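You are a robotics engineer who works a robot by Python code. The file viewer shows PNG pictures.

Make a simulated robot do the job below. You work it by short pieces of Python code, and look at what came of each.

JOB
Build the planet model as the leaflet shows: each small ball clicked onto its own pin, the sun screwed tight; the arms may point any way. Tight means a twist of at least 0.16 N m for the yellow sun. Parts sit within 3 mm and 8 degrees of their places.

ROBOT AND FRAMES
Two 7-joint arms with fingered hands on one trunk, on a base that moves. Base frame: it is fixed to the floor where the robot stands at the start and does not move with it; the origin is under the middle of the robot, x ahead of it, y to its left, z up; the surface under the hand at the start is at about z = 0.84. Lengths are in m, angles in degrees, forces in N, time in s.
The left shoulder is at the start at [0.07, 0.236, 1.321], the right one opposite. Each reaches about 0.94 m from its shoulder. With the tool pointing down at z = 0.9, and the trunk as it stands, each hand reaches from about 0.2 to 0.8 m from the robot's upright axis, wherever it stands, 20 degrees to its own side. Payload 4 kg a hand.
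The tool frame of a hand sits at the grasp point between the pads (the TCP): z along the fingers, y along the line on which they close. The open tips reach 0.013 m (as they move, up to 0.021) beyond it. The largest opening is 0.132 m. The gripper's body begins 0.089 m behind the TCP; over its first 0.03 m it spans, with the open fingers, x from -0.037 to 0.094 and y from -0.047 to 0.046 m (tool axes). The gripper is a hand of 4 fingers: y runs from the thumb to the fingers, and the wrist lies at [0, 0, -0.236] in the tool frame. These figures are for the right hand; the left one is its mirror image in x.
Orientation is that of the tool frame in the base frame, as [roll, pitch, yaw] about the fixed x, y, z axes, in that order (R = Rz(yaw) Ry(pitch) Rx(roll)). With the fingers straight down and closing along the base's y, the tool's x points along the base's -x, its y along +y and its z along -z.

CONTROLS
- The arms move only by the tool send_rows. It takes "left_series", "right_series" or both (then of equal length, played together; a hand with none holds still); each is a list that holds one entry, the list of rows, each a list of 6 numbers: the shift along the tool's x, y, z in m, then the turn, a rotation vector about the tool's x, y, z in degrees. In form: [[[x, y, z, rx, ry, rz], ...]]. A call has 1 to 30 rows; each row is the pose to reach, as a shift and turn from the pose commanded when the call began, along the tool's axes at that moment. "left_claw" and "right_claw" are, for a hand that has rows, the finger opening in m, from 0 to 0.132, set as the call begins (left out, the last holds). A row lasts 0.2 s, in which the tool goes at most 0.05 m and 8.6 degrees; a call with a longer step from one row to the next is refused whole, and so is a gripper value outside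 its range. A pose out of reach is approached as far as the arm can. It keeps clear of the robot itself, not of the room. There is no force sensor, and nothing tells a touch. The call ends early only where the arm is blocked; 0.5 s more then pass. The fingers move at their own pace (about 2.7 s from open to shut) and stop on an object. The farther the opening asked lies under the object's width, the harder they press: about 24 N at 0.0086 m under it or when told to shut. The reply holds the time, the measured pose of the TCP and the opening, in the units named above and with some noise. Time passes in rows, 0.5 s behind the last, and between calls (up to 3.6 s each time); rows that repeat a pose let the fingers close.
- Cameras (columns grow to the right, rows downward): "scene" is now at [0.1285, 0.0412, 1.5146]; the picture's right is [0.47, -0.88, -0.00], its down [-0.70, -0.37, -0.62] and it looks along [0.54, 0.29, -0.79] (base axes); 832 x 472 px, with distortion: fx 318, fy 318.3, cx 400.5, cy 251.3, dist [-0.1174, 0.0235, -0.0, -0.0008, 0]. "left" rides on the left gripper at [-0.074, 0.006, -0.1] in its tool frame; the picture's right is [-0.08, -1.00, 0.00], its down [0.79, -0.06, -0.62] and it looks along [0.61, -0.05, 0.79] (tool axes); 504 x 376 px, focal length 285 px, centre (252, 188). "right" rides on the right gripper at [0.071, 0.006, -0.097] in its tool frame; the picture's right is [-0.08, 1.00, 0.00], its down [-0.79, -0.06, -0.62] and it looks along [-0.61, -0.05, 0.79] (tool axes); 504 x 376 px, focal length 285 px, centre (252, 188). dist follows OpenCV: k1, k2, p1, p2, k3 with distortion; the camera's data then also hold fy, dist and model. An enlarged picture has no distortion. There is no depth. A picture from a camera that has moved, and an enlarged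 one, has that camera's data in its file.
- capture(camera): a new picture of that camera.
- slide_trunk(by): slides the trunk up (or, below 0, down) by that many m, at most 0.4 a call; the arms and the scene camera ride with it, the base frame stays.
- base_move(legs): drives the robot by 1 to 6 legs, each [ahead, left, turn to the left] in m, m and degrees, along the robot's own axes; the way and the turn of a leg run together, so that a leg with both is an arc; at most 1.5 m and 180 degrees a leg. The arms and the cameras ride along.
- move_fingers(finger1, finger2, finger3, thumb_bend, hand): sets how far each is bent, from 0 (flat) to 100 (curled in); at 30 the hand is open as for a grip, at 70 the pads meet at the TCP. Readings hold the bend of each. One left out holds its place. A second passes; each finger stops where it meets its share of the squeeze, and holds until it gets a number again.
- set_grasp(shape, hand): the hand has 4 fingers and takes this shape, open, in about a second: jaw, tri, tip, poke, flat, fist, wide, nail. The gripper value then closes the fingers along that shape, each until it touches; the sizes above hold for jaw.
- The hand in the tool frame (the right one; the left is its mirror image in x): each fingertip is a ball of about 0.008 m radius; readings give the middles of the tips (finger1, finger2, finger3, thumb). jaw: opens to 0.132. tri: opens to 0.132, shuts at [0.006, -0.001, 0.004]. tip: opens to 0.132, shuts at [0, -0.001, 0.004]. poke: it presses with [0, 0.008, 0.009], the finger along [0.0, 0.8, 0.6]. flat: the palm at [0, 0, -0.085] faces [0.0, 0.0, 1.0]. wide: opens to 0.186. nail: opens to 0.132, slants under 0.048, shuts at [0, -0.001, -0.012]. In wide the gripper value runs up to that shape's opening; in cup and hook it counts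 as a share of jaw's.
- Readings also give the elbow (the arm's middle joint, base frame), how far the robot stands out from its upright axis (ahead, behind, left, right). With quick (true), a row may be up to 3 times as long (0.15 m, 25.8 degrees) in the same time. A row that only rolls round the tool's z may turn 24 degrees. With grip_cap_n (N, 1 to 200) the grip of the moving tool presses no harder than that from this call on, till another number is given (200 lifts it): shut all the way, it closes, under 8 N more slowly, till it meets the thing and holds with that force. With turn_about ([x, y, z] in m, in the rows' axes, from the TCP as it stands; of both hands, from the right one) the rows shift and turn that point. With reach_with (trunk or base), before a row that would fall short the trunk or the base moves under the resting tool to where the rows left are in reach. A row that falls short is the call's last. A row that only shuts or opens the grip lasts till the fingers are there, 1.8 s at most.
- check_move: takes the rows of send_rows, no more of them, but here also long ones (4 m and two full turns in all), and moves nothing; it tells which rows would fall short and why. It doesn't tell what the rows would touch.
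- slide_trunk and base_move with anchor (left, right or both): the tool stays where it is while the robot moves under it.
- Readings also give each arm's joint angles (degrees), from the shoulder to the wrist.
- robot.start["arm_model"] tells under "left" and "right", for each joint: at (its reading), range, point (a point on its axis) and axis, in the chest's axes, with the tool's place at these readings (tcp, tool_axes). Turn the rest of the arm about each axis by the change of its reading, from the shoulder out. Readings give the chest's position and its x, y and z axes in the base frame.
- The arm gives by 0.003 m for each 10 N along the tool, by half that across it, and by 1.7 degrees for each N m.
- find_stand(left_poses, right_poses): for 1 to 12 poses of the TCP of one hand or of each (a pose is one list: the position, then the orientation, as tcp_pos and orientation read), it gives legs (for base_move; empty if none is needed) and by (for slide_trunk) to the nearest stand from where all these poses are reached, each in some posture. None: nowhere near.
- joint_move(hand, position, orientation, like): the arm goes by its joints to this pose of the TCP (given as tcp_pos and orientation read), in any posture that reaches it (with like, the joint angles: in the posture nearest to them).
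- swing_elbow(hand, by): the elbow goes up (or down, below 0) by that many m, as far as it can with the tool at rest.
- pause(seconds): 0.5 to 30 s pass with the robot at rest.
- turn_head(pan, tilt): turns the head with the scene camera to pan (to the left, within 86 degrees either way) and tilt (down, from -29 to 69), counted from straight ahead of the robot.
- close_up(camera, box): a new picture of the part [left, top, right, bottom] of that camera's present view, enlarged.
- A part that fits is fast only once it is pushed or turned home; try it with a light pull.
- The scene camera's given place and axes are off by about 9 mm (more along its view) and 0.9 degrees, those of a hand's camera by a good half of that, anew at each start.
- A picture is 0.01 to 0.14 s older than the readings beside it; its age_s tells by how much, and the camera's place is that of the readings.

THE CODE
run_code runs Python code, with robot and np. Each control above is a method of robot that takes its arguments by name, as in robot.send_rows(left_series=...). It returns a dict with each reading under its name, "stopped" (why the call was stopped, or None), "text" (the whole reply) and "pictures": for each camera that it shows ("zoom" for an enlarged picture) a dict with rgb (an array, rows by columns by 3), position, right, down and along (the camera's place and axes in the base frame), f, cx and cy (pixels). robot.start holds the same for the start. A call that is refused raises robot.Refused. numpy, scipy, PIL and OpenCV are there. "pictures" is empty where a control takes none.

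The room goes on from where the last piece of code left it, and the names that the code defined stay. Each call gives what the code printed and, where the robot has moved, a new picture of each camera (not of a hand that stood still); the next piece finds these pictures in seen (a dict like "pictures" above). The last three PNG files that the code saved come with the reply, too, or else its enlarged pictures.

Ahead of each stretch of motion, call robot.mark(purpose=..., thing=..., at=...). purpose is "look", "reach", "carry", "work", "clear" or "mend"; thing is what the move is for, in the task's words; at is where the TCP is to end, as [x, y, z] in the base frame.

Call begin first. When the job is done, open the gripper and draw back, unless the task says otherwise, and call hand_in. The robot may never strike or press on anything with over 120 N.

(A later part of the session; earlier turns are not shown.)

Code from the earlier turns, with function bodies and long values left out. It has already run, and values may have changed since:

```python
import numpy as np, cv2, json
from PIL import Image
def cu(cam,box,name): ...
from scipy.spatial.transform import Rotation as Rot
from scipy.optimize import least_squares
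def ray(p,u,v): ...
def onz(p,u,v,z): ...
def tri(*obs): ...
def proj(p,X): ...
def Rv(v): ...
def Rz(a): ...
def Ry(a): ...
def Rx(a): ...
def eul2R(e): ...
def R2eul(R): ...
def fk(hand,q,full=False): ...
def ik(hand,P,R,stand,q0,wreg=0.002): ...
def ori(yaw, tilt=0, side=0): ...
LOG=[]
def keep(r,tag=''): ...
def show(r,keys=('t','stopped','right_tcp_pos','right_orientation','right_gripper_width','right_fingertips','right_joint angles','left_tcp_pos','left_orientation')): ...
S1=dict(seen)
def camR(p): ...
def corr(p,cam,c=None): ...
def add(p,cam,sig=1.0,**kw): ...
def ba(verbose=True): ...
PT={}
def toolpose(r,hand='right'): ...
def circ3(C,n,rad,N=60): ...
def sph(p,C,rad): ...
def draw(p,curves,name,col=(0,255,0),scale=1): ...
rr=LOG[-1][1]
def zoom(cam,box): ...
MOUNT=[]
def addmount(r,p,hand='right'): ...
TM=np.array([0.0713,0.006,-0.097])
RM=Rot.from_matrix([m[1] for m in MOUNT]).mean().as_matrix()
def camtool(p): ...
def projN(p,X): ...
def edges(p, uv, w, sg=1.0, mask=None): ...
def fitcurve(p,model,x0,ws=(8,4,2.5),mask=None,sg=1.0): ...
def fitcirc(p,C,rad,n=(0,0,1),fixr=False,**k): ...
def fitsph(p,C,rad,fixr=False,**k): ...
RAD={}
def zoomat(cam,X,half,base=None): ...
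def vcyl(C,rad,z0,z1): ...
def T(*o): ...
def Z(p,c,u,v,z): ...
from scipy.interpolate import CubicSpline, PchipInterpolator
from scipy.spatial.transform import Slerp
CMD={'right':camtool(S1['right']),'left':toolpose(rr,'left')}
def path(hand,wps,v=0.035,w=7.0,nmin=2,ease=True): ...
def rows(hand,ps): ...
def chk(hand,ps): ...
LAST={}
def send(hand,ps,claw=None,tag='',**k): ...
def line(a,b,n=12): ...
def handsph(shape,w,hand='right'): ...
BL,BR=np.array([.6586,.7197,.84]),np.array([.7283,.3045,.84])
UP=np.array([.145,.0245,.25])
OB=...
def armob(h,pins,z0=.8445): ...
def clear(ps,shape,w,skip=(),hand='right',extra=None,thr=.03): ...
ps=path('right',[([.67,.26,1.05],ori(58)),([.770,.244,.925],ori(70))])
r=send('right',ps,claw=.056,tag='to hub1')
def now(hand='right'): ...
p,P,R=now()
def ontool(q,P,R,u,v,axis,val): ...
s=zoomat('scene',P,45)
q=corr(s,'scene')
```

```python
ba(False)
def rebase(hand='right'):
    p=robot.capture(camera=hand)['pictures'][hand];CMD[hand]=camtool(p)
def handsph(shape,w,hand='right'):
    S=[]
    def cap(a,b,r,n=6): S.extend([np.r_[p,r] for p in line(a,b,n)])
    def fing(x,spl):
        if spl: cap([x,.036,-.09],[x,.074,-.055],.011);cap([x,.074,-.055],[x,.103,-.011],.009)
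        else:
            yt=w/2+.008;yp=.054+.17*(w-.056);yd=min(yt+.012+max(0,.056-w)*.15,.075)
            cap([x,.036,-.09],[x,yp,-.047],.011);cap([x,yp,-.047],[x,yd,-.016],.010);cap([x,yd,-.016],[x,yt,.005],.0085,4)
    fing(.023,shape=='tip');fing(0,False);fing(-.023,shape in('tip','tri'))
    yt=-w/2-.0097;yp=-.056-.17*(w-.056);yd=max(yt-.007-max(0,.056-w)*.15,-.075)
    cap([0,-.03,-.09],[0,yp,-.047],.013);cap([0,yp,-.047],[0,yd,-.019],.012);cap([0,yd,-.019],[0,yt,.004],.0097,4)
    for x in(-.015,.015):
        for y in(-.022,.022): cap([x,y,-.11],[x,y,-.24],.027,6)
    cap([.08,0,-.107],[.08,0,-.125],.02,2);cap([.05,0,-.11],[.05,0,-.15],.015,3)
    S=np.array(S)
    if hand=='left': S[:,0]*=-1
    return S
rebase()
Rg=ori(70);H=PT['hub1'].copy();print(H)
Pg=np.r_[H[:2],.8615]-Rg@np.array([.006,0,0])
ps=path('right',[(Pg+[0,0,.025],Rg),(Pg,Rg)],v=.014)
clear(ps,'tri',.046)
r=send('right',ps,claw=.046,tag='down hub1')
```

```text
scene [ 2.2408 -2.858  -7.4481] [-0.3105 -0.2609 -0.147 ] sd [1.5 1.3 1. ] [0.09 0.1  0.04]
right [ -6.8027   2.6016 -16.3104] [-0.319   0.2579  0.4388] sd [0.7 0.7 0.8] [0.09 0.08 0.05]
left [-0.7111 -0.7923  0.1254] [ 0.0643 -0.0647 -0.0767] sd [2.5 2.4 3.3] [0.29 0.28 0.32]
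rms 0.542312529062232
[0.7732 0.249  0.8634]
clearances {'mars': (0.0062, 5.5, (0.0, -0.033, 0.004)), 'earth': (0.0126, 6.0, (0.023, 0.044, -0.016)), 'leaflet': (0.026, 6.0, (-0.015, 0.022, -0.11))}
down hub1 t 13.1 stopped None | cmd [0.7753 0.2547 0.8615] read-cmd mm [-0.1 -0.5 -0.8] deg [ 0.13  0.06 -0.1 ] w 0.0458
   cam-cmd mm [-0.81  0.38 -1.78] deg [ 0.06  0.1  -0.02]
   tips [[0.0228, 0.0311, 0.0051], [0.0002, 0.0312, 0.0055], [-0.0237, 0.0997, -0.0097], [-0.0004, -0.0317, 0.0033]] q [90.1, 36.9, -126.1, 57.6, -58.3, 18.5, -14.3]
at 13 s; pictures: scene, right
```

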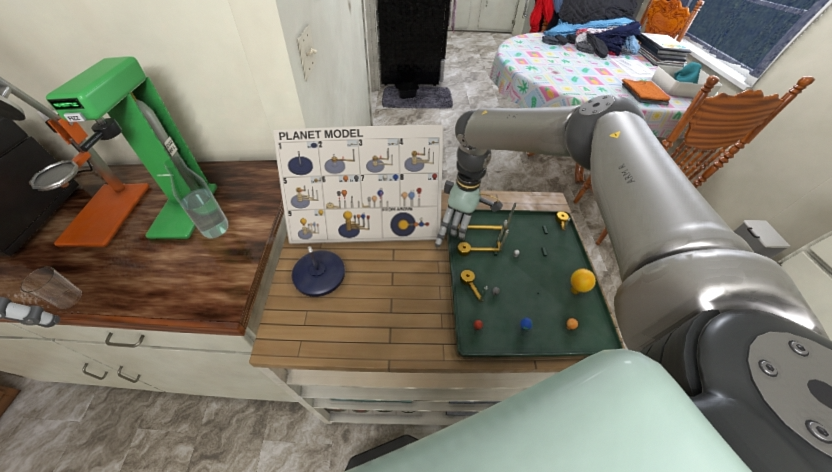

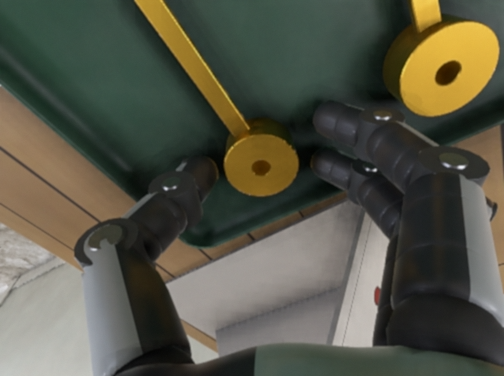

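```python
def intool(z):
    """picture with camera pose expressed in the tool frame (independent of arm pose noise)"""
    q=dict(z);q['position']=TM.copy();q['right'],q['down'],q['along']=RM.T;return corr(q,'right')
p,P,R=now()
z=zoomat('right',PT['hub1'],50,p);q=corr(z,'right')
o=fitcirc(q,PT['hub1'],.0169,fixr=True,ws=(20,8,3));print(PT['hub1'],o,fitcirc(q,o[0],.0043,ws=(5,3)))
print('tool',R.T@(o[0]-P))
draw(q,[circ3(PT['hub1'],(0,0,1),.0169),circ3(o[0],(0,0,1),.0169)],'a')
print(LAST['r']['text'])
```

```text
now [0.7745 0.255  0.8597] cam-cmd mm [-0.81  0.38 -1.78] deg [ 0.06  0.1  -0.02] age 0.044
[0.7732 0.249  0.8634] (array([0.7734, 0.2493, 0.8631]), 0.0169, (79, 90, 0.25)) (array([0.7734, 0.2493, 0.8631]), np.float64(0.004268135155721006), (75, 90, 0.12))
tool [ 0.0058 -0.001  -0.0034]
t: 13.1
left_tcp_pos: [0.2097, 0.912, 1.1596]
left_orientation: [-180.0, -0.1, -150.3]
left_gripper_width: 0.132
left_shape: jaw
left_bend: [30.0, 30.0, 30.0, 30.0]
left_fingertips: [[-0.0232, 0.0736, 0.0052], [-0.0006, 0.074, 0.0049], [0.0234, 0.0739, 0.0053], [0.0003, -0.0758, 0.0038]]
left_joint angles: [-17.5, 132.3, 12.0, 108.0, -65.6, 34.4, -143.0]
left_elbow: [-0.0632, 0.8093, 1.5392]
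right_tcp_pos: [0.7752, 0.2542, 0.8607]
right_orientation: [179.9, 0.1, -110.1]
right_gripper_width: 0.0458
right_shape: tri
right_bend: [56.0, 56.0, 3.0, 56.0]
right_fingertips: [[0.0228, 0.0311, 0.0051], [0.0002, 0.0312, 0.0055], [-0.0237, 0.0997, -0.0097], [-0.0004, -0.0317, 0.0033]]
right_joint angles: [90.1, 36.9, -126.1, 57.6, -58.3, 18.5, -14.3]
right_elbow: [0.5547, 0.1109, 1.3037]
right joints allow a turn about the tool's z of: [210.0, -170.0]
trunk travel left (down, up): [-0.8, 0.14]
robot x, y, heading: [0.0291, 0.2976, 29.7]
stands out: [0.681, 0.288, 0.571, 0.504]
chest position: [0.0327, 0.3012, 1.3209]
chest axes: [[0.8682, 0.4961, -0.0035], [-0.4961, 0.8682, -0.0002], [0.003, 0.0019, 1.0]]
head pan, tilt: [-22.1, 52.0]
at 13 s; pictures: a.png
```

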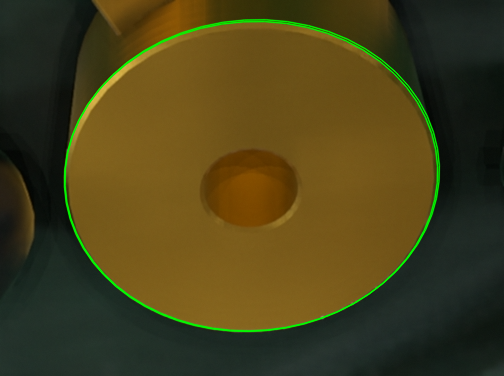

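```python
add(z,'right',2,hub1=proj(q,o[0]))
def hold(hand,claw,n=1,tag='',**k): return send(hand,[CMD[hand]]*n,claw=claw,tag=tag,**k)
r=hold('right',0.0,1,'grip hub1',grip_cap_n=20)
p,P,R=now()
z=zoomat('right',PT['hub1'],50,p);q=corr(z,'right')
o=fitcirc(q,PT['hub1'],.0169,fixr=True,ws=(20,8,3));print(o,'tool',R.T@(o[0]-P))
draw(q,[circ3(o[0],(0,0,1),.0169)],'a')
```

```text
grip hub1 t 14.6 stopped None | cmd [0.7753 0.2547 0.8615] read-cmd mm [ 0.  -1.  -0.5] deg [ 0.16  0.15 -0.1 ] w 0.0258
   cam-cmd mm [-0.7  -0.12 -1.51] deg [0.06 0.14 0.01]
   tips [[0.0227, 0.0137, 0.0056], [-0.0002, 0.0219, 0.0056], [-0.0225, 0.099, -0.0088], [0.0002, -0.0268, 0.0034]] q [90.2, 36.9, -126.1, 57.6, -58.3, 18.6, -14.3]
now [0.7746 0.2546 0.86  ] cam-cmd mm [-0.7  -0.12 -1.51] deg [0.06 0.14 0.01] age 0.046
(array([0.7738, 0.2491, 0.863 ]), 0.0169, (71, 90, 0.28)) tool [ 0.0054 -0.0011 -0.003 ]
at 15 s; pictures: scene, right, a.png
```

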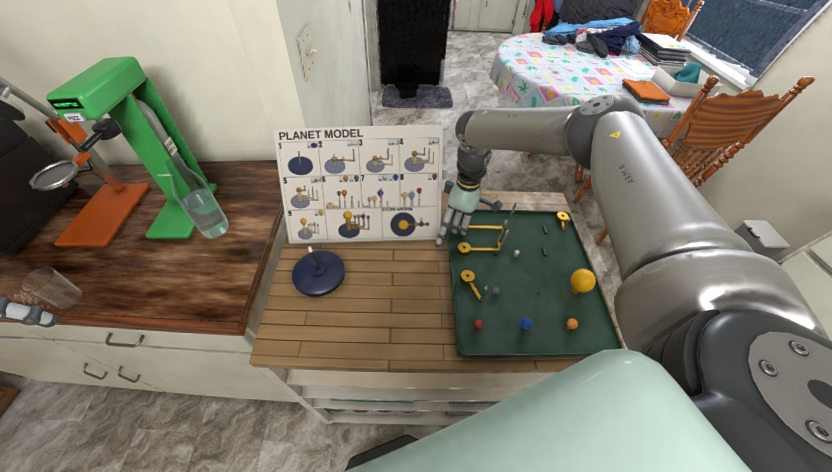

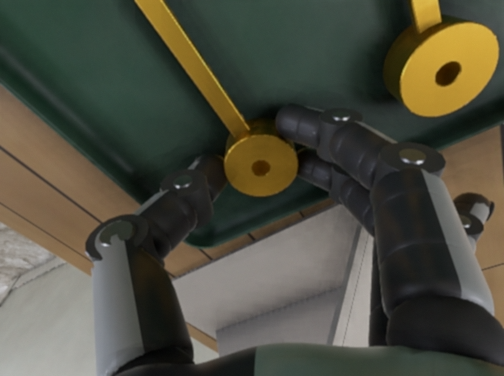

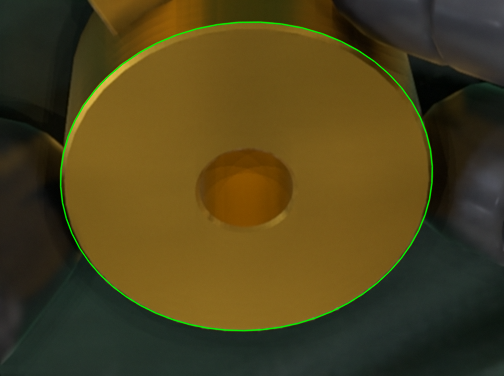

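```python
def carried(name,P,R):
    X,r=OB[name];return np.c_[(X-P)@R,np.full(len(X),r)]
ex=carried('mars',P,R);HT=R.T@(o[0]-P);PINT=R.T@(PT['pinMars']-P);print(HT,PINT)
rebase()
Rp=ori(83)
Ph=np.r_[PT['post'][:2],0]-Rp@np.r_[HT[:2],0];Ph[2]=PT['post'][2]+.036+.016
robot.mark(purpose='carry',thing='longest arm onto the post',at=[float(Ph[0]),float(Ph[1]),0.876])
ps=path('right',[(P+[-.001,-.002,.05],R),(P+[-.02,0,.125],R),([.63,.33,1.01],ori(75)),([.58,.53,1.01],ori(81)),(Ph,Rp)],v=.035)
clear(ps[1:],'tri',.034,skip=('mars',),extra=ex,thr=.05);chk('right',ps)
```

```text
[ 0.0054 -0.0011 -0.003 ] [ 0.1214 -0.0587 -0.0933]
clearances {'leaflet': (0.0316, 0.0, (-0.015, -0.022, -0.11)), 'earth': (0.0277, 0.0, (0.023, 0.025, 0.005)), 'post': (0.0371, 18.0, (-0.008, -0.002, 0.012))}
21 rows: every row is in reach
right fingertips at the last pose, as now bent (base frame): [[0.56, 0.591, 0.997], [0.555, 0.615, 0.997], [0.482, 0.647, 1.012], [0.604, 0.609, 0.999]]
at 15 s; pictures: scene
```

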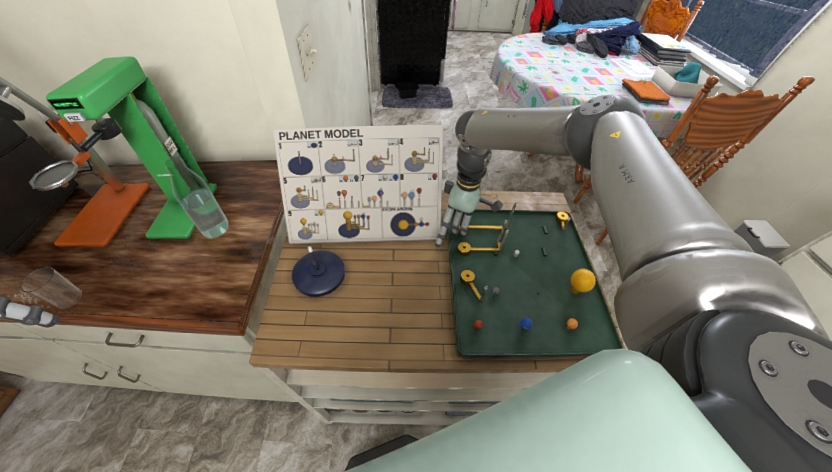

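```python
ps=path('right',[(P+[-.001,-.002,.05],R),(P+[-.02,0,.125],R),([.63,.33,1.01],ori(75)),([.58,.53,1.01],ori(81)),(Ph,Rp)],v=.03)
r=send('right',ps,tag='carry mars')
p,P,R=now()
zH=zoomat('right',P+R@HT,50,p);q=corr(zH,'right')
o=fitcirc(q,P+R@HT,.0169,fixr=True,ws=(20,8,3));print(o,'tool',R.T@(o[0]-P))
draw(q,[circ3(o[0],(0,0,1),.0169)],'a')
zP=zoomat('right',PT['post'],42,p);q=corr(zP,'right')
draw(q,[circ3(PT['post'],(0,0,1),.0032),circ3(PT['boss'],(0,0,1),.02)],'b',scale=2)
s=zoomat('scene',P+[0.02,-.05,0.02],55);q=corr(s,'scene');draw(q,[[P+R@PINT],[PT['post']]],'c')
```

```text
carry mars t 20.7 stopped None | cmd [0.574  0.6124 1.    ] read-cmd mm [1.4 0.8 1.1] deg [-0.07  0.21 -0.3 ] w 0.0
   cam-cmd mm [ 2.3  -0.92  1.53] deg [-0.17  0.19 -0.23]
   tips [[0.0233, -0.01, -0.0026], [0.0004, 0.0075, 0.0057], [-0.0233, 0.0889, -0.0016], [0.0004, -0.0039, 0.0026]] q [101.2, -3.7, -117.5, 55.6, -72.4, 25.0, 7.5]
now [0.5764 0.6114 1.0016] cam-cmd mm [ 2.41 -1.01  1.64] deg [-0.17  0.18 -0.23] age 0.045
(array([0.5773, 0.6079, 1.0016]), 0.0169, (13, 90, 0.5)) tool [ 0.0034 -0.0014  0.    ]
at 21 s; pictures: scene, right, a.png, b.png, c.png
```

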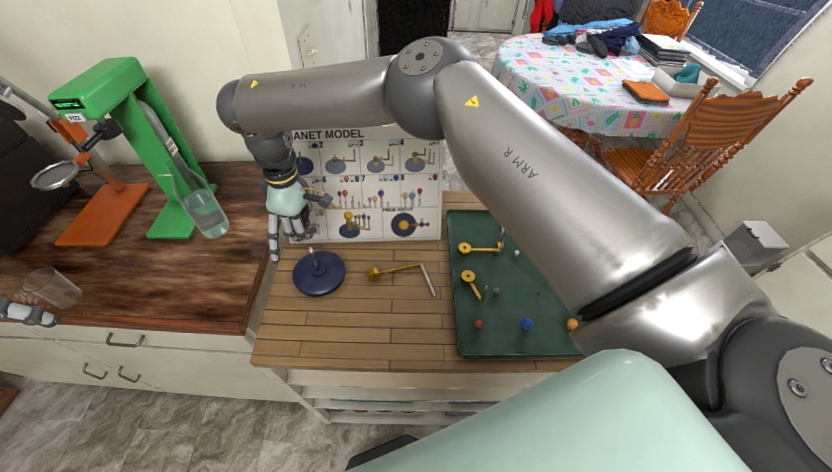

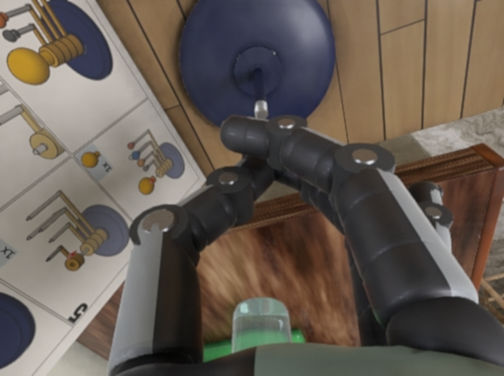

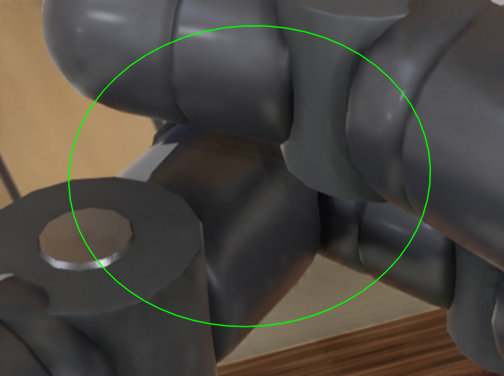

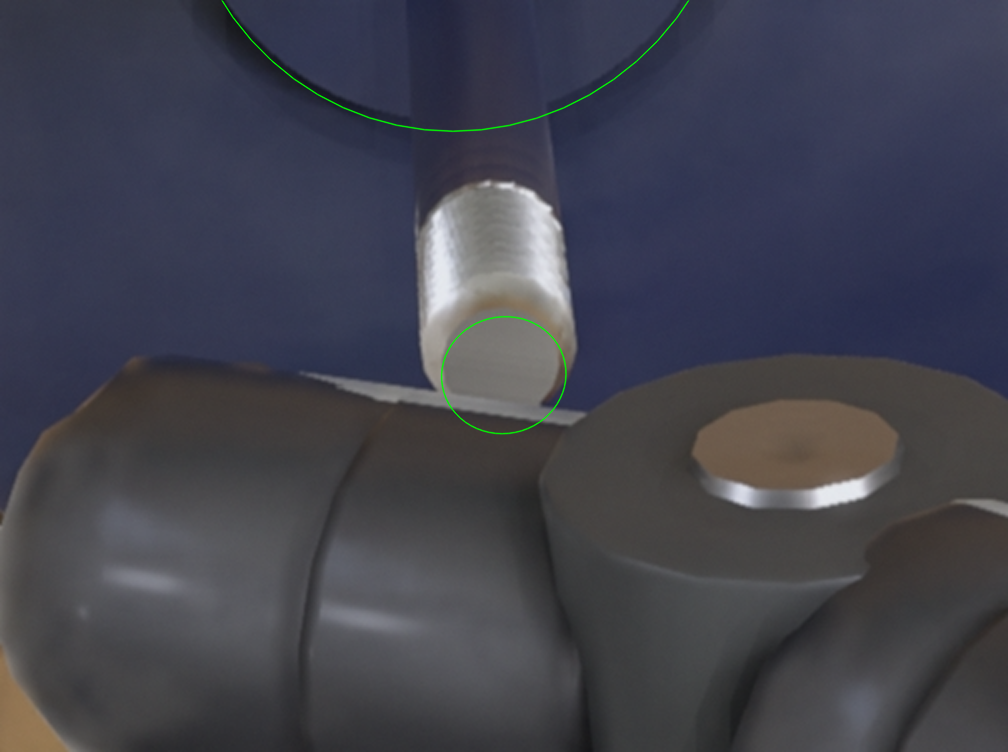

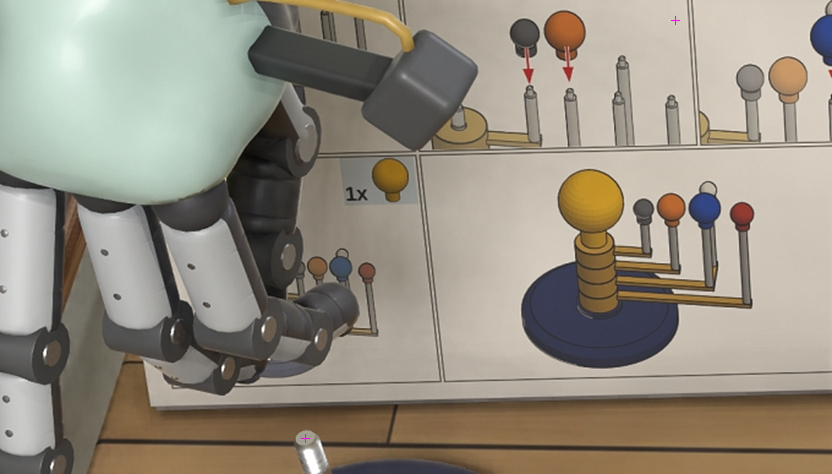

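```python
add(zP,'right',2,post=(500/2,369/2))
m1=cu('scene',[355,245,450,305],'a')
m2=cu('scene',[445,200,605,340],'b')
m3=cu('scene',[360,258,400,290],'c')
print(LAST['r']['text'])
```

```text
t: 20.7
left_tcp_pos: [0.2084, 0.9133, 1.1581]
left_orientation: [-180.0, -0.1, -150.3]
left_gripper_width: 0.132
left_shape: jaw
left_bend: [30.0, 30.0, 30.0, 30.0]
left_fingertips: [[-0.0232, 0.0736, 0.0052], [-0.0006, 0.074, 0.0049], [0.0234, 0.0739, 0.0053], [0.0003, -0.0758, 0.0038]]
left_joint angles: [-17.6, 132.3, 12.1, 108.2, -65.5, 34.2, -142.8]
left_elbow: [-0.064, 0.8081, 1.5398]
right_tcp_pos: [0.5754, 0.6132, 1.0011]
right_orientation: [179.8, -0.1, -97.3]
right_gripper_width: 0.0
right_shape: tri
right_bend: [78.0, 70.0, 15.0, 71.0]
right_fingertips: [[0.0233, -0.01, -0.0026], [0.0004, 0.0075, 0.0057], [-0.0233, 0.0889, -0.0016], [0.0004, -0.0039, 0.0026]]
right_joint angles: [101.2, -3.7, -117.5, 55.6, -72.4, 25.0, 7.5]
right_elbow: [0.478, 0.3425, 1.3721]
right joints allow a turn about the tool's z of: [170.0, -200.0]
trunk travel left (down, up): [-0.8, 0.14]
robot x, y, heading: [0.0291, 0.2976, 29.7]
stands out: [0.685, 0.288, 0.573, 0.298]
chest position: [0.031, 0.3032, 1.3219]
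chest axes: [[0.8682, 0.4961, -0.0037], [-0.4961, 0.8682, -0.0016], [0.0024, 0.0032, 1.0]]
head pan, tilt: [-22.1, 52.0]
at 21 s; pictures: a.png, b.png, c.png
```

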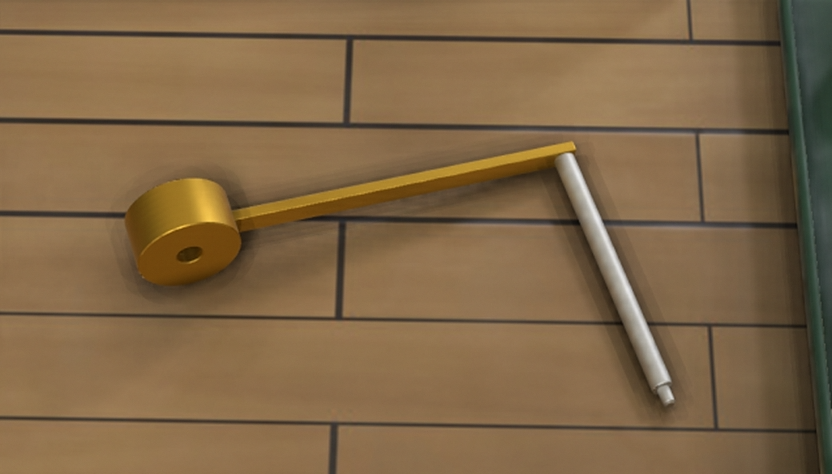

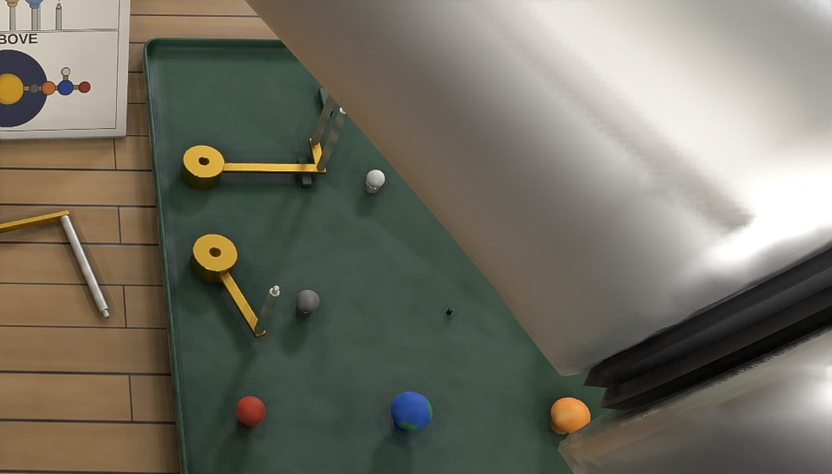

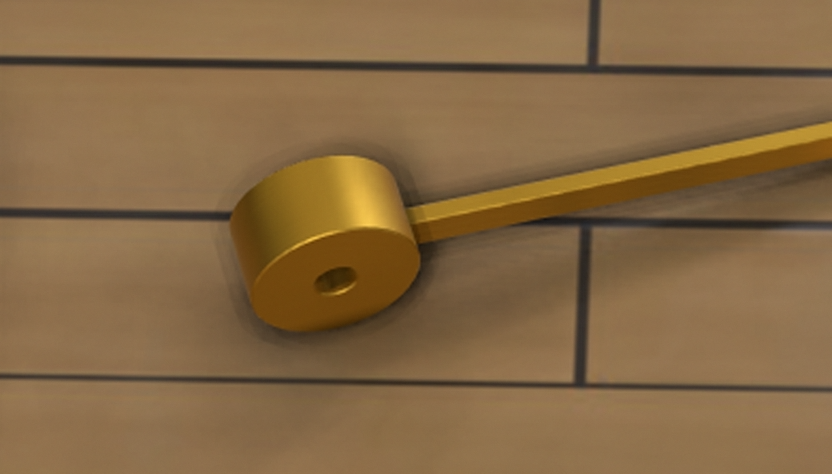

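```python
for t,l in LOG: print(t,l['t'],l['right_bend'],l['right_gripper_width'])
ZT=.8385
q=corr(m1,'scene')
tip=onz(q,669,402,ZT+.0035);cor=onz(q,564,150,ZT+.008);face=onz(q,189.5,254,ZT+.017)
print(tip,cor,face)
# rigid model of the arm: frame at hub centre, ex along bar, ez along hub axis (to the pin)
LM=np.linalg.norm((PT['pinMars']-PT['hub1'])[:2]);HM=PT['pinMars'][2]-PT['hub1'][2]+.0095;print('len',LM,'pin top above hub centre',HM)
def armcurves(C,Ro,L,Hp):
    ex,ey,ez=Ro.T
    cs=[circ3(C+ez*.0095,ez,.0169),circ3(C-ez*.0095,ez,.0169),circ3(C+ez*.0095,ez,.0043)]
    for sy in(-1,1):
        for sz in(-1,1): cs.append([C+ex*.0165+ey*.004*sy+ez*.0015*sz,C+ex*(L+.004)+ey*.004*sy+ez*.0015*sz])
    cs+=[circ3(C+ex*L+ez*(Hp-.0055),ez,.0035),circ3(C+ex*L+ez*Hp,ez,.002),circ3(C+ex*L+ez*.0015,ez,.0035)]
    return cs
def lying(x):
    az=x[2];sl=np.arcsin((.017-.004)/(LM+.004))
    ex=np.array([np.cos(az)*np.cos(sl),np.sin(az)*np.cos(sl),-np.sin(sl)]);ez=np.array([np.sin(az),-np.cos(az),0])
    ez=ez+np.array([0,0,-.008]);ez-=ex*(ez@ex);ez/=np.linalg.norm(ez)
    return np.array([x[0],x[1],x[3]+.017]),np.c_[ex,np.cross(ez,ex),ez]
def f(x):
    C,Ro=lying(x);ex,ey,ez=Ro.T
    return np.r_[proj(q,C+ez*.0095)-(189.5,254),proj(q,C+ex*LM+ez*HM)-(669.5,403),proj(corr(m3,'scene'),C+ez*.0095)-(335.5,281),(x[3]-ZT)/.001]
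s=least_squares(f,[.6,.47,np.radians(-68),ZT],x_scale=1e-3);print(s.x,np.degrees(s.x[2]),s.fun)
C0,Ro0=lying(s.x);draw(q,armcurves(C0,Ro0,LM,HM),'a')
STAND=(0.029,0.2976,29.75,1.321)
def Rside(D): 
    d=np.radians(D);return np.c_[[np.cos(d),np.sin(d),0],[0,0,1],[np.sin(d),-np.cos(d),0]]
qn=np.array(LAST['r']['right_joint angles'])
for D in(150,170,190,210,230):
    for z in(.92,.99):
        Pt=np.r_[PT['post'][:2],z]+Rside(D)[:,0]*.051
        qq,ep,er,mg=ik('right',Pt,Rside(D),STAND,qn);el=Rz(STAND[2])@fk('right',qq,True)[2][3]+[STAND[0],STAND[1],STAND[3]]
        print(D,z,np.round(qq),'%.4f %.1f marg %.0f'%(ep,er,mg),'elbow',el)
```

```text
base 4.1 [30.0, 30.0, 30.0, 30.0] 0.1321
head 5.7 [30.0, 30.0, 30.0, 30.0] 0.1321
 6.6 [30.0, 30.0, 2.0, 28.0] 0.1322
to hub1 10.6 [53.0, 53.0, 0.0, 53.0] 0.0561
down hub1 13.1 [56.0, 56.0, 3.0, 56.0] 0.0458
grip hub1 14.6 [66.0, 61.0, 4.0, 60.0] 0.0258
carry mars 20.7 [78.0, 70.0, 15.0, 71.0] 0.0
[0.5489 0.3071 0.842 ] [0.6365 0.3488 0.8465] [0.5734 0.4623 0.8555]
len 0.12959140169952632 pin top above hub centre 0.09929788864776716
[ 0.5816  0.4664 -1.1197  0.8388] -64.15514234951938 [-0.0009  0.5922 -0.3772 -0.1028  0.2363 -0.2625  0.3003]
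150 0.92 [ 13.  20. -59.  90.  26.  -0.  24.] 0.0000 0.0 marg 43 elbow [0.3317 0.0871 0.9989]
150 0.99 [  4.  15. -42. 102.  11.  -8.  13.] 0.0000 0.0 marg 38 elbow [0.282  0.0874 0.9833]
170 0.92 [ 21.  32. -62.  88.   9.  13.  36.] 0.0000 0.0 marg 55 elbow [0.3928 0.0503 1.0376]
170 0.99 [  8.  24. -33. 100. -16.   3.  25.] 0.0000 0.0 marg 44 elbow [0.3301 0.0539 1.0038]
190 0.92 [ 26.  31. -52.  77. -22.  33.  30.] 0.0000 0.0 marg 54 elbow [0.4171 0.0639 1.0519]
190 0.99 [ 29.  37. -53.  90. -18.  26.  39.] 0.0000 0.0 marg 54 elbow [0.4347 0.0381 1.0745]
210 0.92 [ 47.  27. -72.  54. -34.  60.  26.] 0.0000 0.0 marg 50 elbow [0.4808 0.1289 1.1094]
210 0.99 [ 43.  30. -52.  66. -52.  47.  21.] 0.0000 0.0 marg 32 elbow [0.4763 0.1058 1.1044]
230 0.92 [  57.    6. -102.   10.    0.  101.   54.] 0.0008 1.1 marg 8 elbow [0.4563 0.2638 1.1254]
230 0.99 [ 66.  21. -99.  42. -21.  87.  41.] 0.0000 0.0 marg 28 elbow [0.5165 0.1908 1.1822]
at 21 s; pictures: a.png
```

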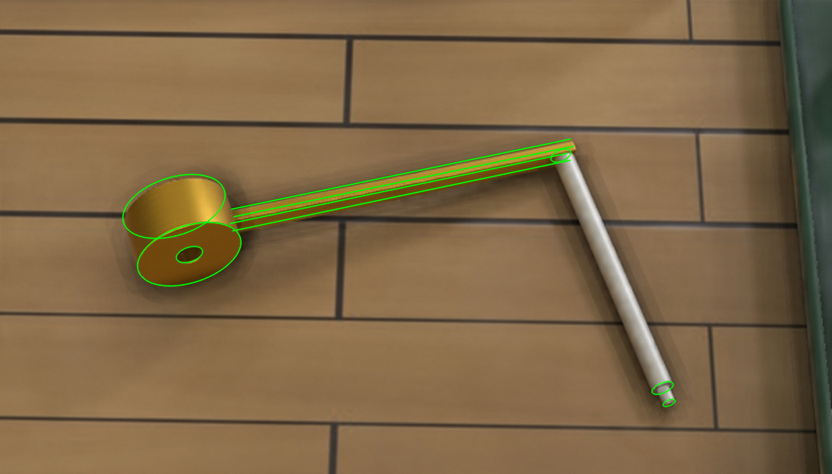

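```python
def armpts(C,Ro,L,Hp):
    ex,ey,ez=Ro.T
    pts=[np.array(circ3(C+ez*z,ez,.0135,16)) for z in(-.0055,0,.0055)]+[line(C,C+ex*L,25),line(C+ex*L,C+ex*L+ez*(Hp-.003),20)]
    return np.vstack(pts),.0037
OB['mars']=armpts(C0,Ro0,LM,HM)
ex_,ey_,ez_=Ro0.T
Rb=np.c_[ex_,ez_,-ey_];Pb=C0+ex_*.051-Rb[:,2]*(.0045+.0008)
print(Pb,R2eul(Rb))
robot.mark(purpose='mend',thing='longest arm, fallen on the table',at=[float(x) for x in Pb])
r=keep(robot.set_grasp(shape='jaw',hand='right'),'jaw')
rebase()
ps=path('right',[([.59,.49,.975],Rot.from_matrix([CMD['right'][1],Rb]).mean([.35,.65]).as_matrix()),(Pb-Rb[:,2]*.03,Rb)],v=.025,w=5)
clear(ps,'jaw',.132);clear(ps,'jaw',.02);chk('right',ps)
r=send('right',ps,claw=.02,tag='to bar')
```

```text
[0.6039 0.4202 0.8561] [-179.5438    5.5844  -64.1551]
clearances {}
clearances {'mars': (0.0186, 12.0, (-0.023, 0.018, 0.005))}
13 rows: every row is in reach
right fingertips at the last pose, as now bent (base frame): [[0.556, 0.37, 0.875], [0.547, 0.392, 0.876], [0.529, 0.408, 0.883], [0.667, 0.449, 0.881]]
to bar t 26.0 stopped None | cmd [0.6049 0.4175 0.886 ] read-cmd mm [ 3.7  2.1 -1.3] deg [0.44 0.05 0.14] w 0.0196
   cam-cmd mm [ 3.15  3.34 -1.68] deg [ 0.37 -0.08 -0.08]
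   tips [[0.023, 0.0178, 0.0049], [-0.0006, 0.0181, 0.0049], [-0.0225, 0.0177, 0.0051], [-0.0005, -0.0203, 0.004]] q [98.0, 30.4, -126.6, 90.5, -51.5, 8.6, -25.5]
at 26 s; pictures: scene, right
```

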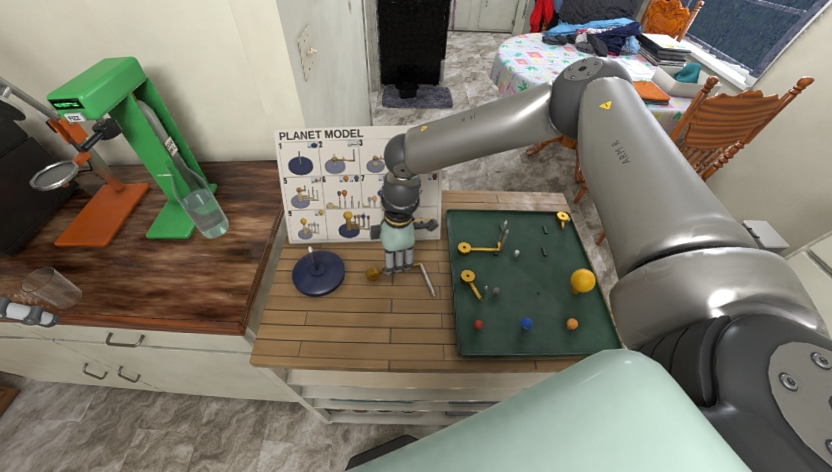

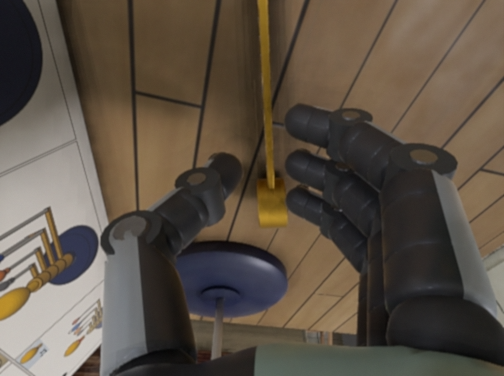

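```python
p,P,R=now()
z=zoomat('right',C0+ex_*.02,60,p);q=corr(z,'right')
def armcurves(C,Ro,L,Hp):
    ex,ey,ez=Ro.T
    cs=[circ3(C+ez*.009,ez,.0169),circ3(C-ez*.009,ez,.0169),circ3(C+ez*.009,ez,.0043)]
    for sy in(-1,1):
        for sz in(-1,1): cs.append([C+ex*.0165+ey*.004*sy+ez*.0015*sz,C+ex*(L+.004)+ey*.004*sy+ez*.0015*sz])
    cs+=[circ3(C+ex*L+ez*(Hp-.0055),ez,.0035),circ3(C+ex*L+ez*Hp,ez,.002),circ3(C+ex*L+ez*.0015,ez,.0035)]
    return cs
C0=C0+ez_*.0005
draw(q,armcurves(C0,Ro0,LM,HM-.0005),'a',scale=2)
q=corr(p,'right');draw(q,armcurves(C0,Ro0,LM,HM-.0005)+[circ3(PT['boss'],(0,0,1),.02)],'b',scale=2)
```

```text
now [0.6081 0.4208 0.8843] cam-cmd mm [ 3.15  3.34 -1.68] deg [ 0.37 -0.08 -0.08] age 0.032
at 26 s; pictures: a.png, b.png
```

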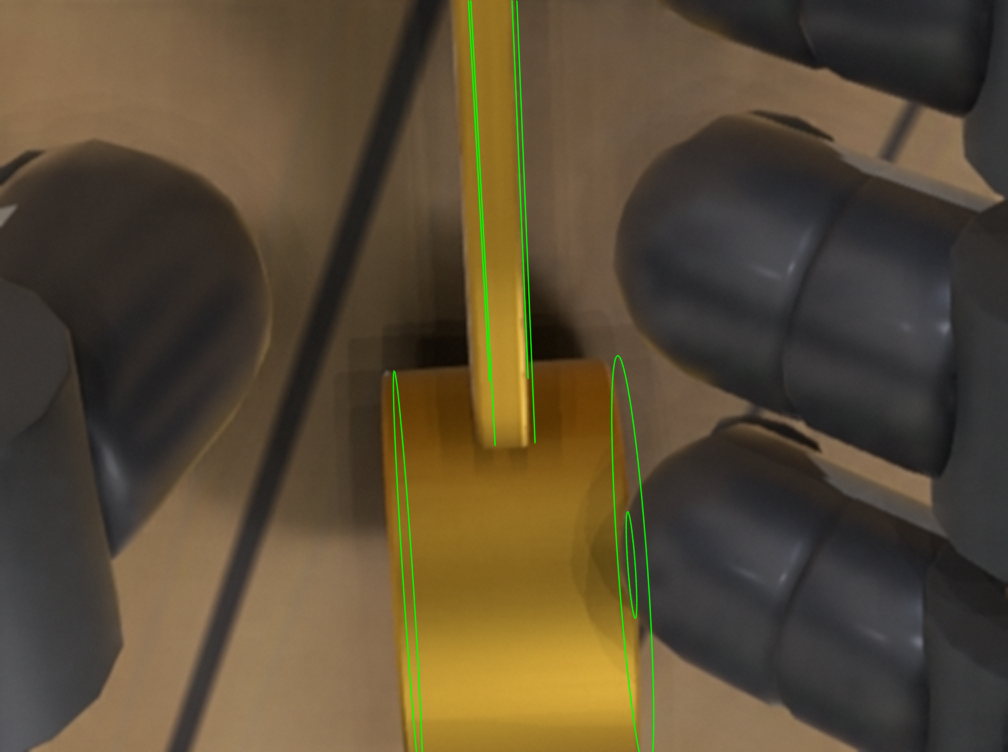

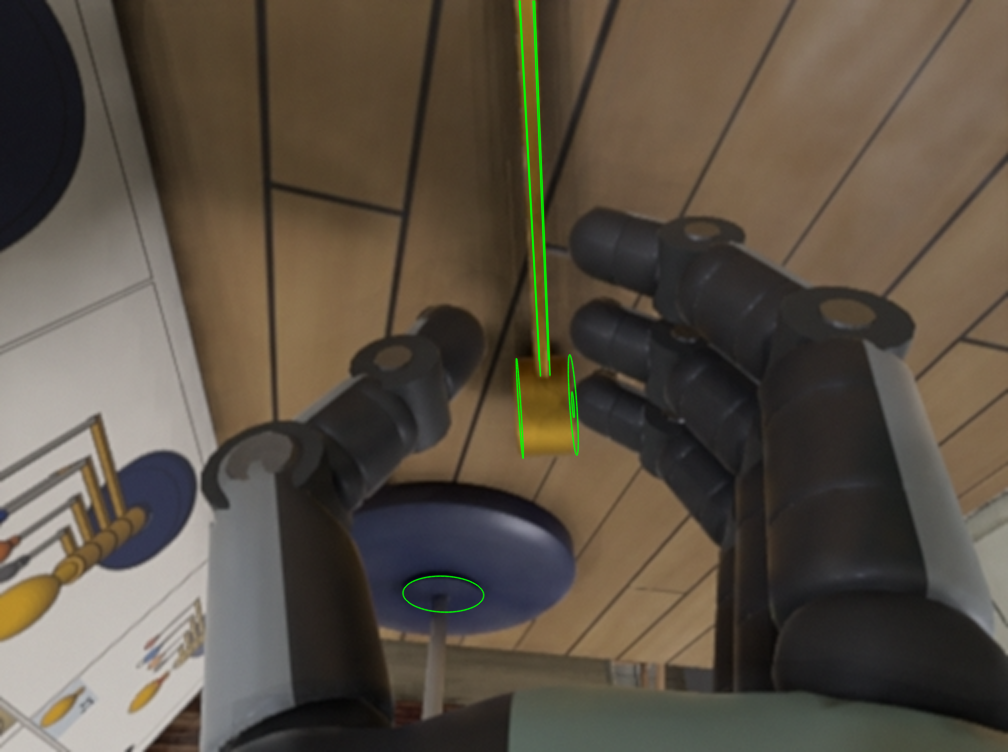

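```python
C0=C0-ez_*.0007
Pb=C0+ex_*.051-Rb[:,2]*(.0045+.0008)+ez_*.0003
rebase()
ps=path('right',[(Pb-Rb[:,2]*.012,Rb),(Pb,Rb)],v=.01)
r=send('right',ps,claw=.015,tag='down bar')
p,P,R=now();print('bar centre in tool',R.T@(C0+ex_*.051-P))
```

```text
down bar t 27.1 stopped None | cmd [0.6038 0.4202 0.8561] read-cmd mm [-1.7 -1.8  2. ] deg [-0.05  0.15 -0.03] w 0.0148
   cam-cmd mm [-1.43 -1.68  0.62] deg [-0.13 -0.1   0.04]
   tips [[0.0231, 0.0158, 0.0059], [0.0006, 0.0155, 0.005], [-0.0235, 0.0161, 0.0059], [-0.0001, -0.016, 0.0024]] q [93.4, 29.6, -125.3, 88.2, -51.3, 6.0, -26.8]
now [0.6023 0.4185 0.8567] cam-cmd mm [-1.43 -1.68  0.62] deg [-0.13 -0.1   0.04] age 0.023
bar centre in tool [-0.0008 -0.0023  0.006 ]
at 27 s; pictures: scene, right
```

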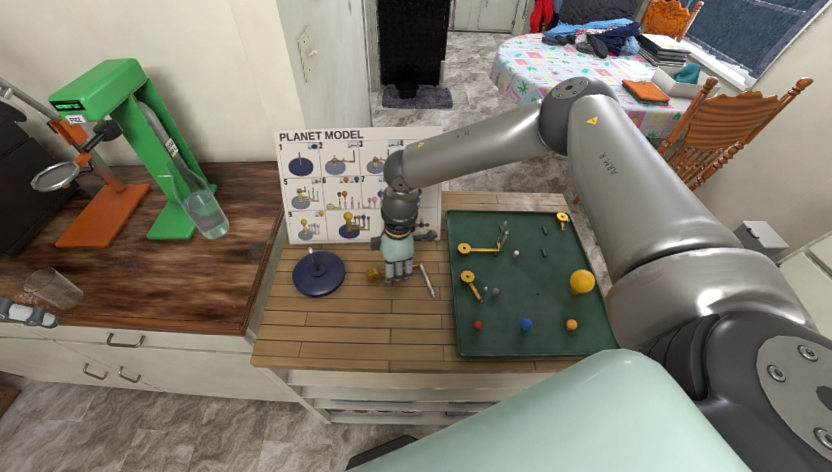

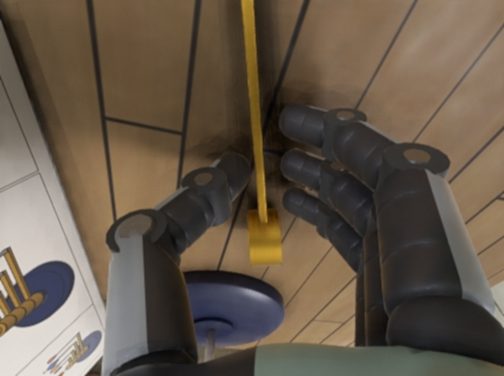

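```python
rebase();P,R=CMD['right']
Pn=P+R@np.array([0,-.0013,.0016])
r=send('right',[(Pn,R)]*6,claw=0.0,tag='grip bar',grip_cap_n=20)
p,P,R=now();print('bar centre in tool',R.T@(C0+ex_*.051-P),r['right_bend'])
z=zoomat('right',C0+ex_*.04,70,p);q=corr(z,'right')
draw(q,armcurves(C0,Ro0,LM,HM-.0005),'a',scale=2)
```

```text
grip bar t 28.9 stopped None | cmd [0.6035 0.4192 0.8551] read-cmd mm [0.7 0.7 2. ] deg [-0.02  0.2  -0.07] w 0.0008
   cam-cmd mm [-0.25  1.17  0.84] deg [-0.16  0.14 -0.06]
   tips [[0.0244, 0.0067, 0.0049], [0.0006, 0.007, 0.0051], [-0.0228, 0.0075, 0.0033], [-0.0002, -0.0089, 0.0032]] q [93.2, 29.2, -125.3, 87.5, -51.3, 6.2, -26.9]
now [0.6032 0.4204 0.856 ] cam-cmd mm [-0.25  1.17  0.84] deg [-0.16  0.14 -0.06] age 0.041
bar centre in tool [ 0.0004 -0.0007  0.0051] [71.0, 70.0, 70.0, 70.0]
at 29 s; pictures: scene, right, a.png
```

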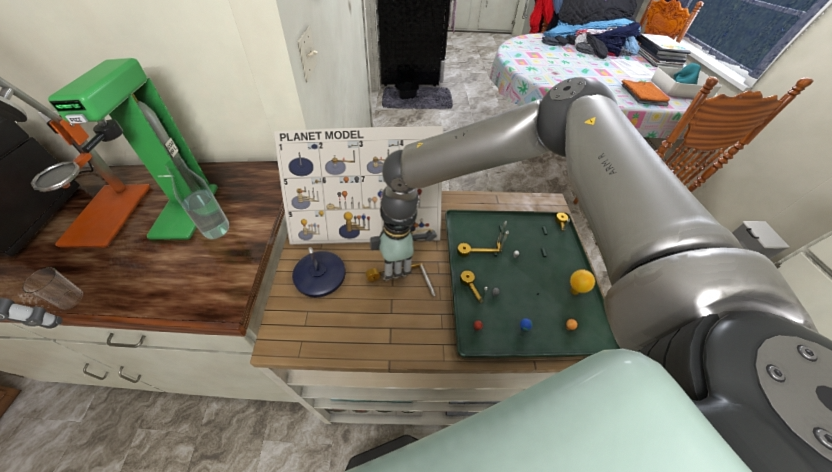

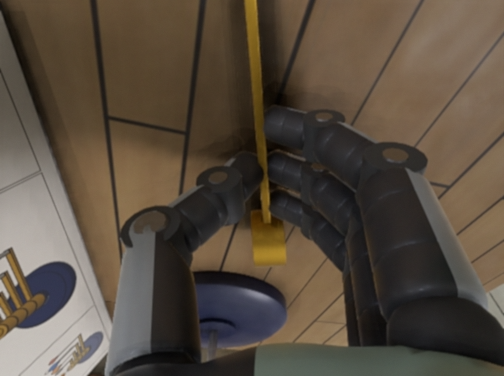

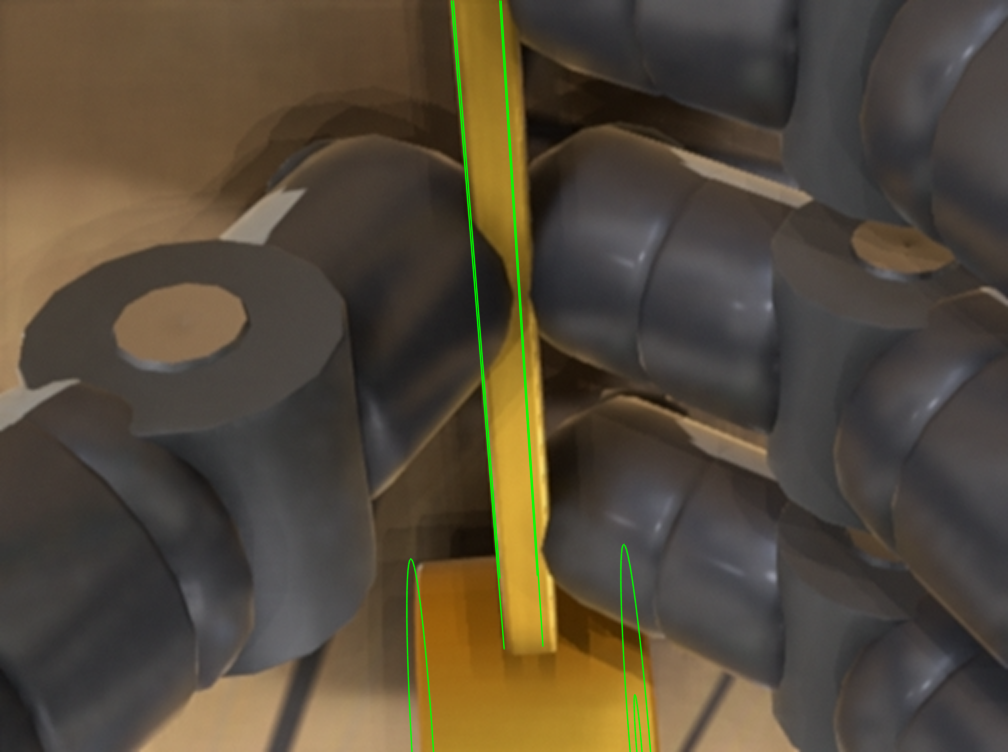

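```python
box=[205,130,335,275]
g0=zoom('right',box)
rebase();P,R=CMD['right']
r=send('right',path('right',[(P+[0,0,.016],R)],v=.006),tag='lift bar');print(r['right_bend'])
g1=zoom('right',box);sA=zoom('scene',[355,245,450,305])
r=keep(robot.pause(seconds=2.0));print(r['right_bend'],r['right_fingertips'])
g2=zoom('right',box);sB=zoom('scene',[355,245,450,305])
Image.fromarray(np.hstack([g['rgb'][:,100:420] for g in(g0,g1,g2)])).save('a.png')
Image.fromarray(np.vstack([sA['rgb'],sB['rgb']])).save('b.png')
Image.fromarray(np.dstack([g1['rgb'][...,0],g2['rgb'][...,0],g2['rgb'][...,0]])).resize((1008,752)).save('c.png')
```

```text
lift bar t 29.9 stopped None | cmd [0.6032 0.4204 0.872 ] read-cmd mm [-0.6 -1.1  0.3] deg [ 0.19 -0.02 -0.02] w 0.0013
   cam-cmd mm [-0.96 -0.99 -0.52] deg [ 0.2  -0.17  0.02]
   tips [[0.0244, 0.0067, 0.0049], [0.0, 0.0069, 0.0061], [-0.0228, 0.0082, 0.0042], [-0.0002, -0.0089, 0.0032]] q [94.9, 30.3, -124.6, 89.5, -52.6, 6.3, -26.4]
[71.0, 70.0, 70.0, 70.0]
[70.0, 70.0, 70.0, 70.0] [[0.0244, 0.0067, 0.0049], [-0.0005, 0.0074, 0.0048], [-0.0228, 0.0082, 0.0042], [-0.0002, -0.0089, 0.0032]]
at 32 s; pictures: scene, right, a.png, b.png, c.png
```

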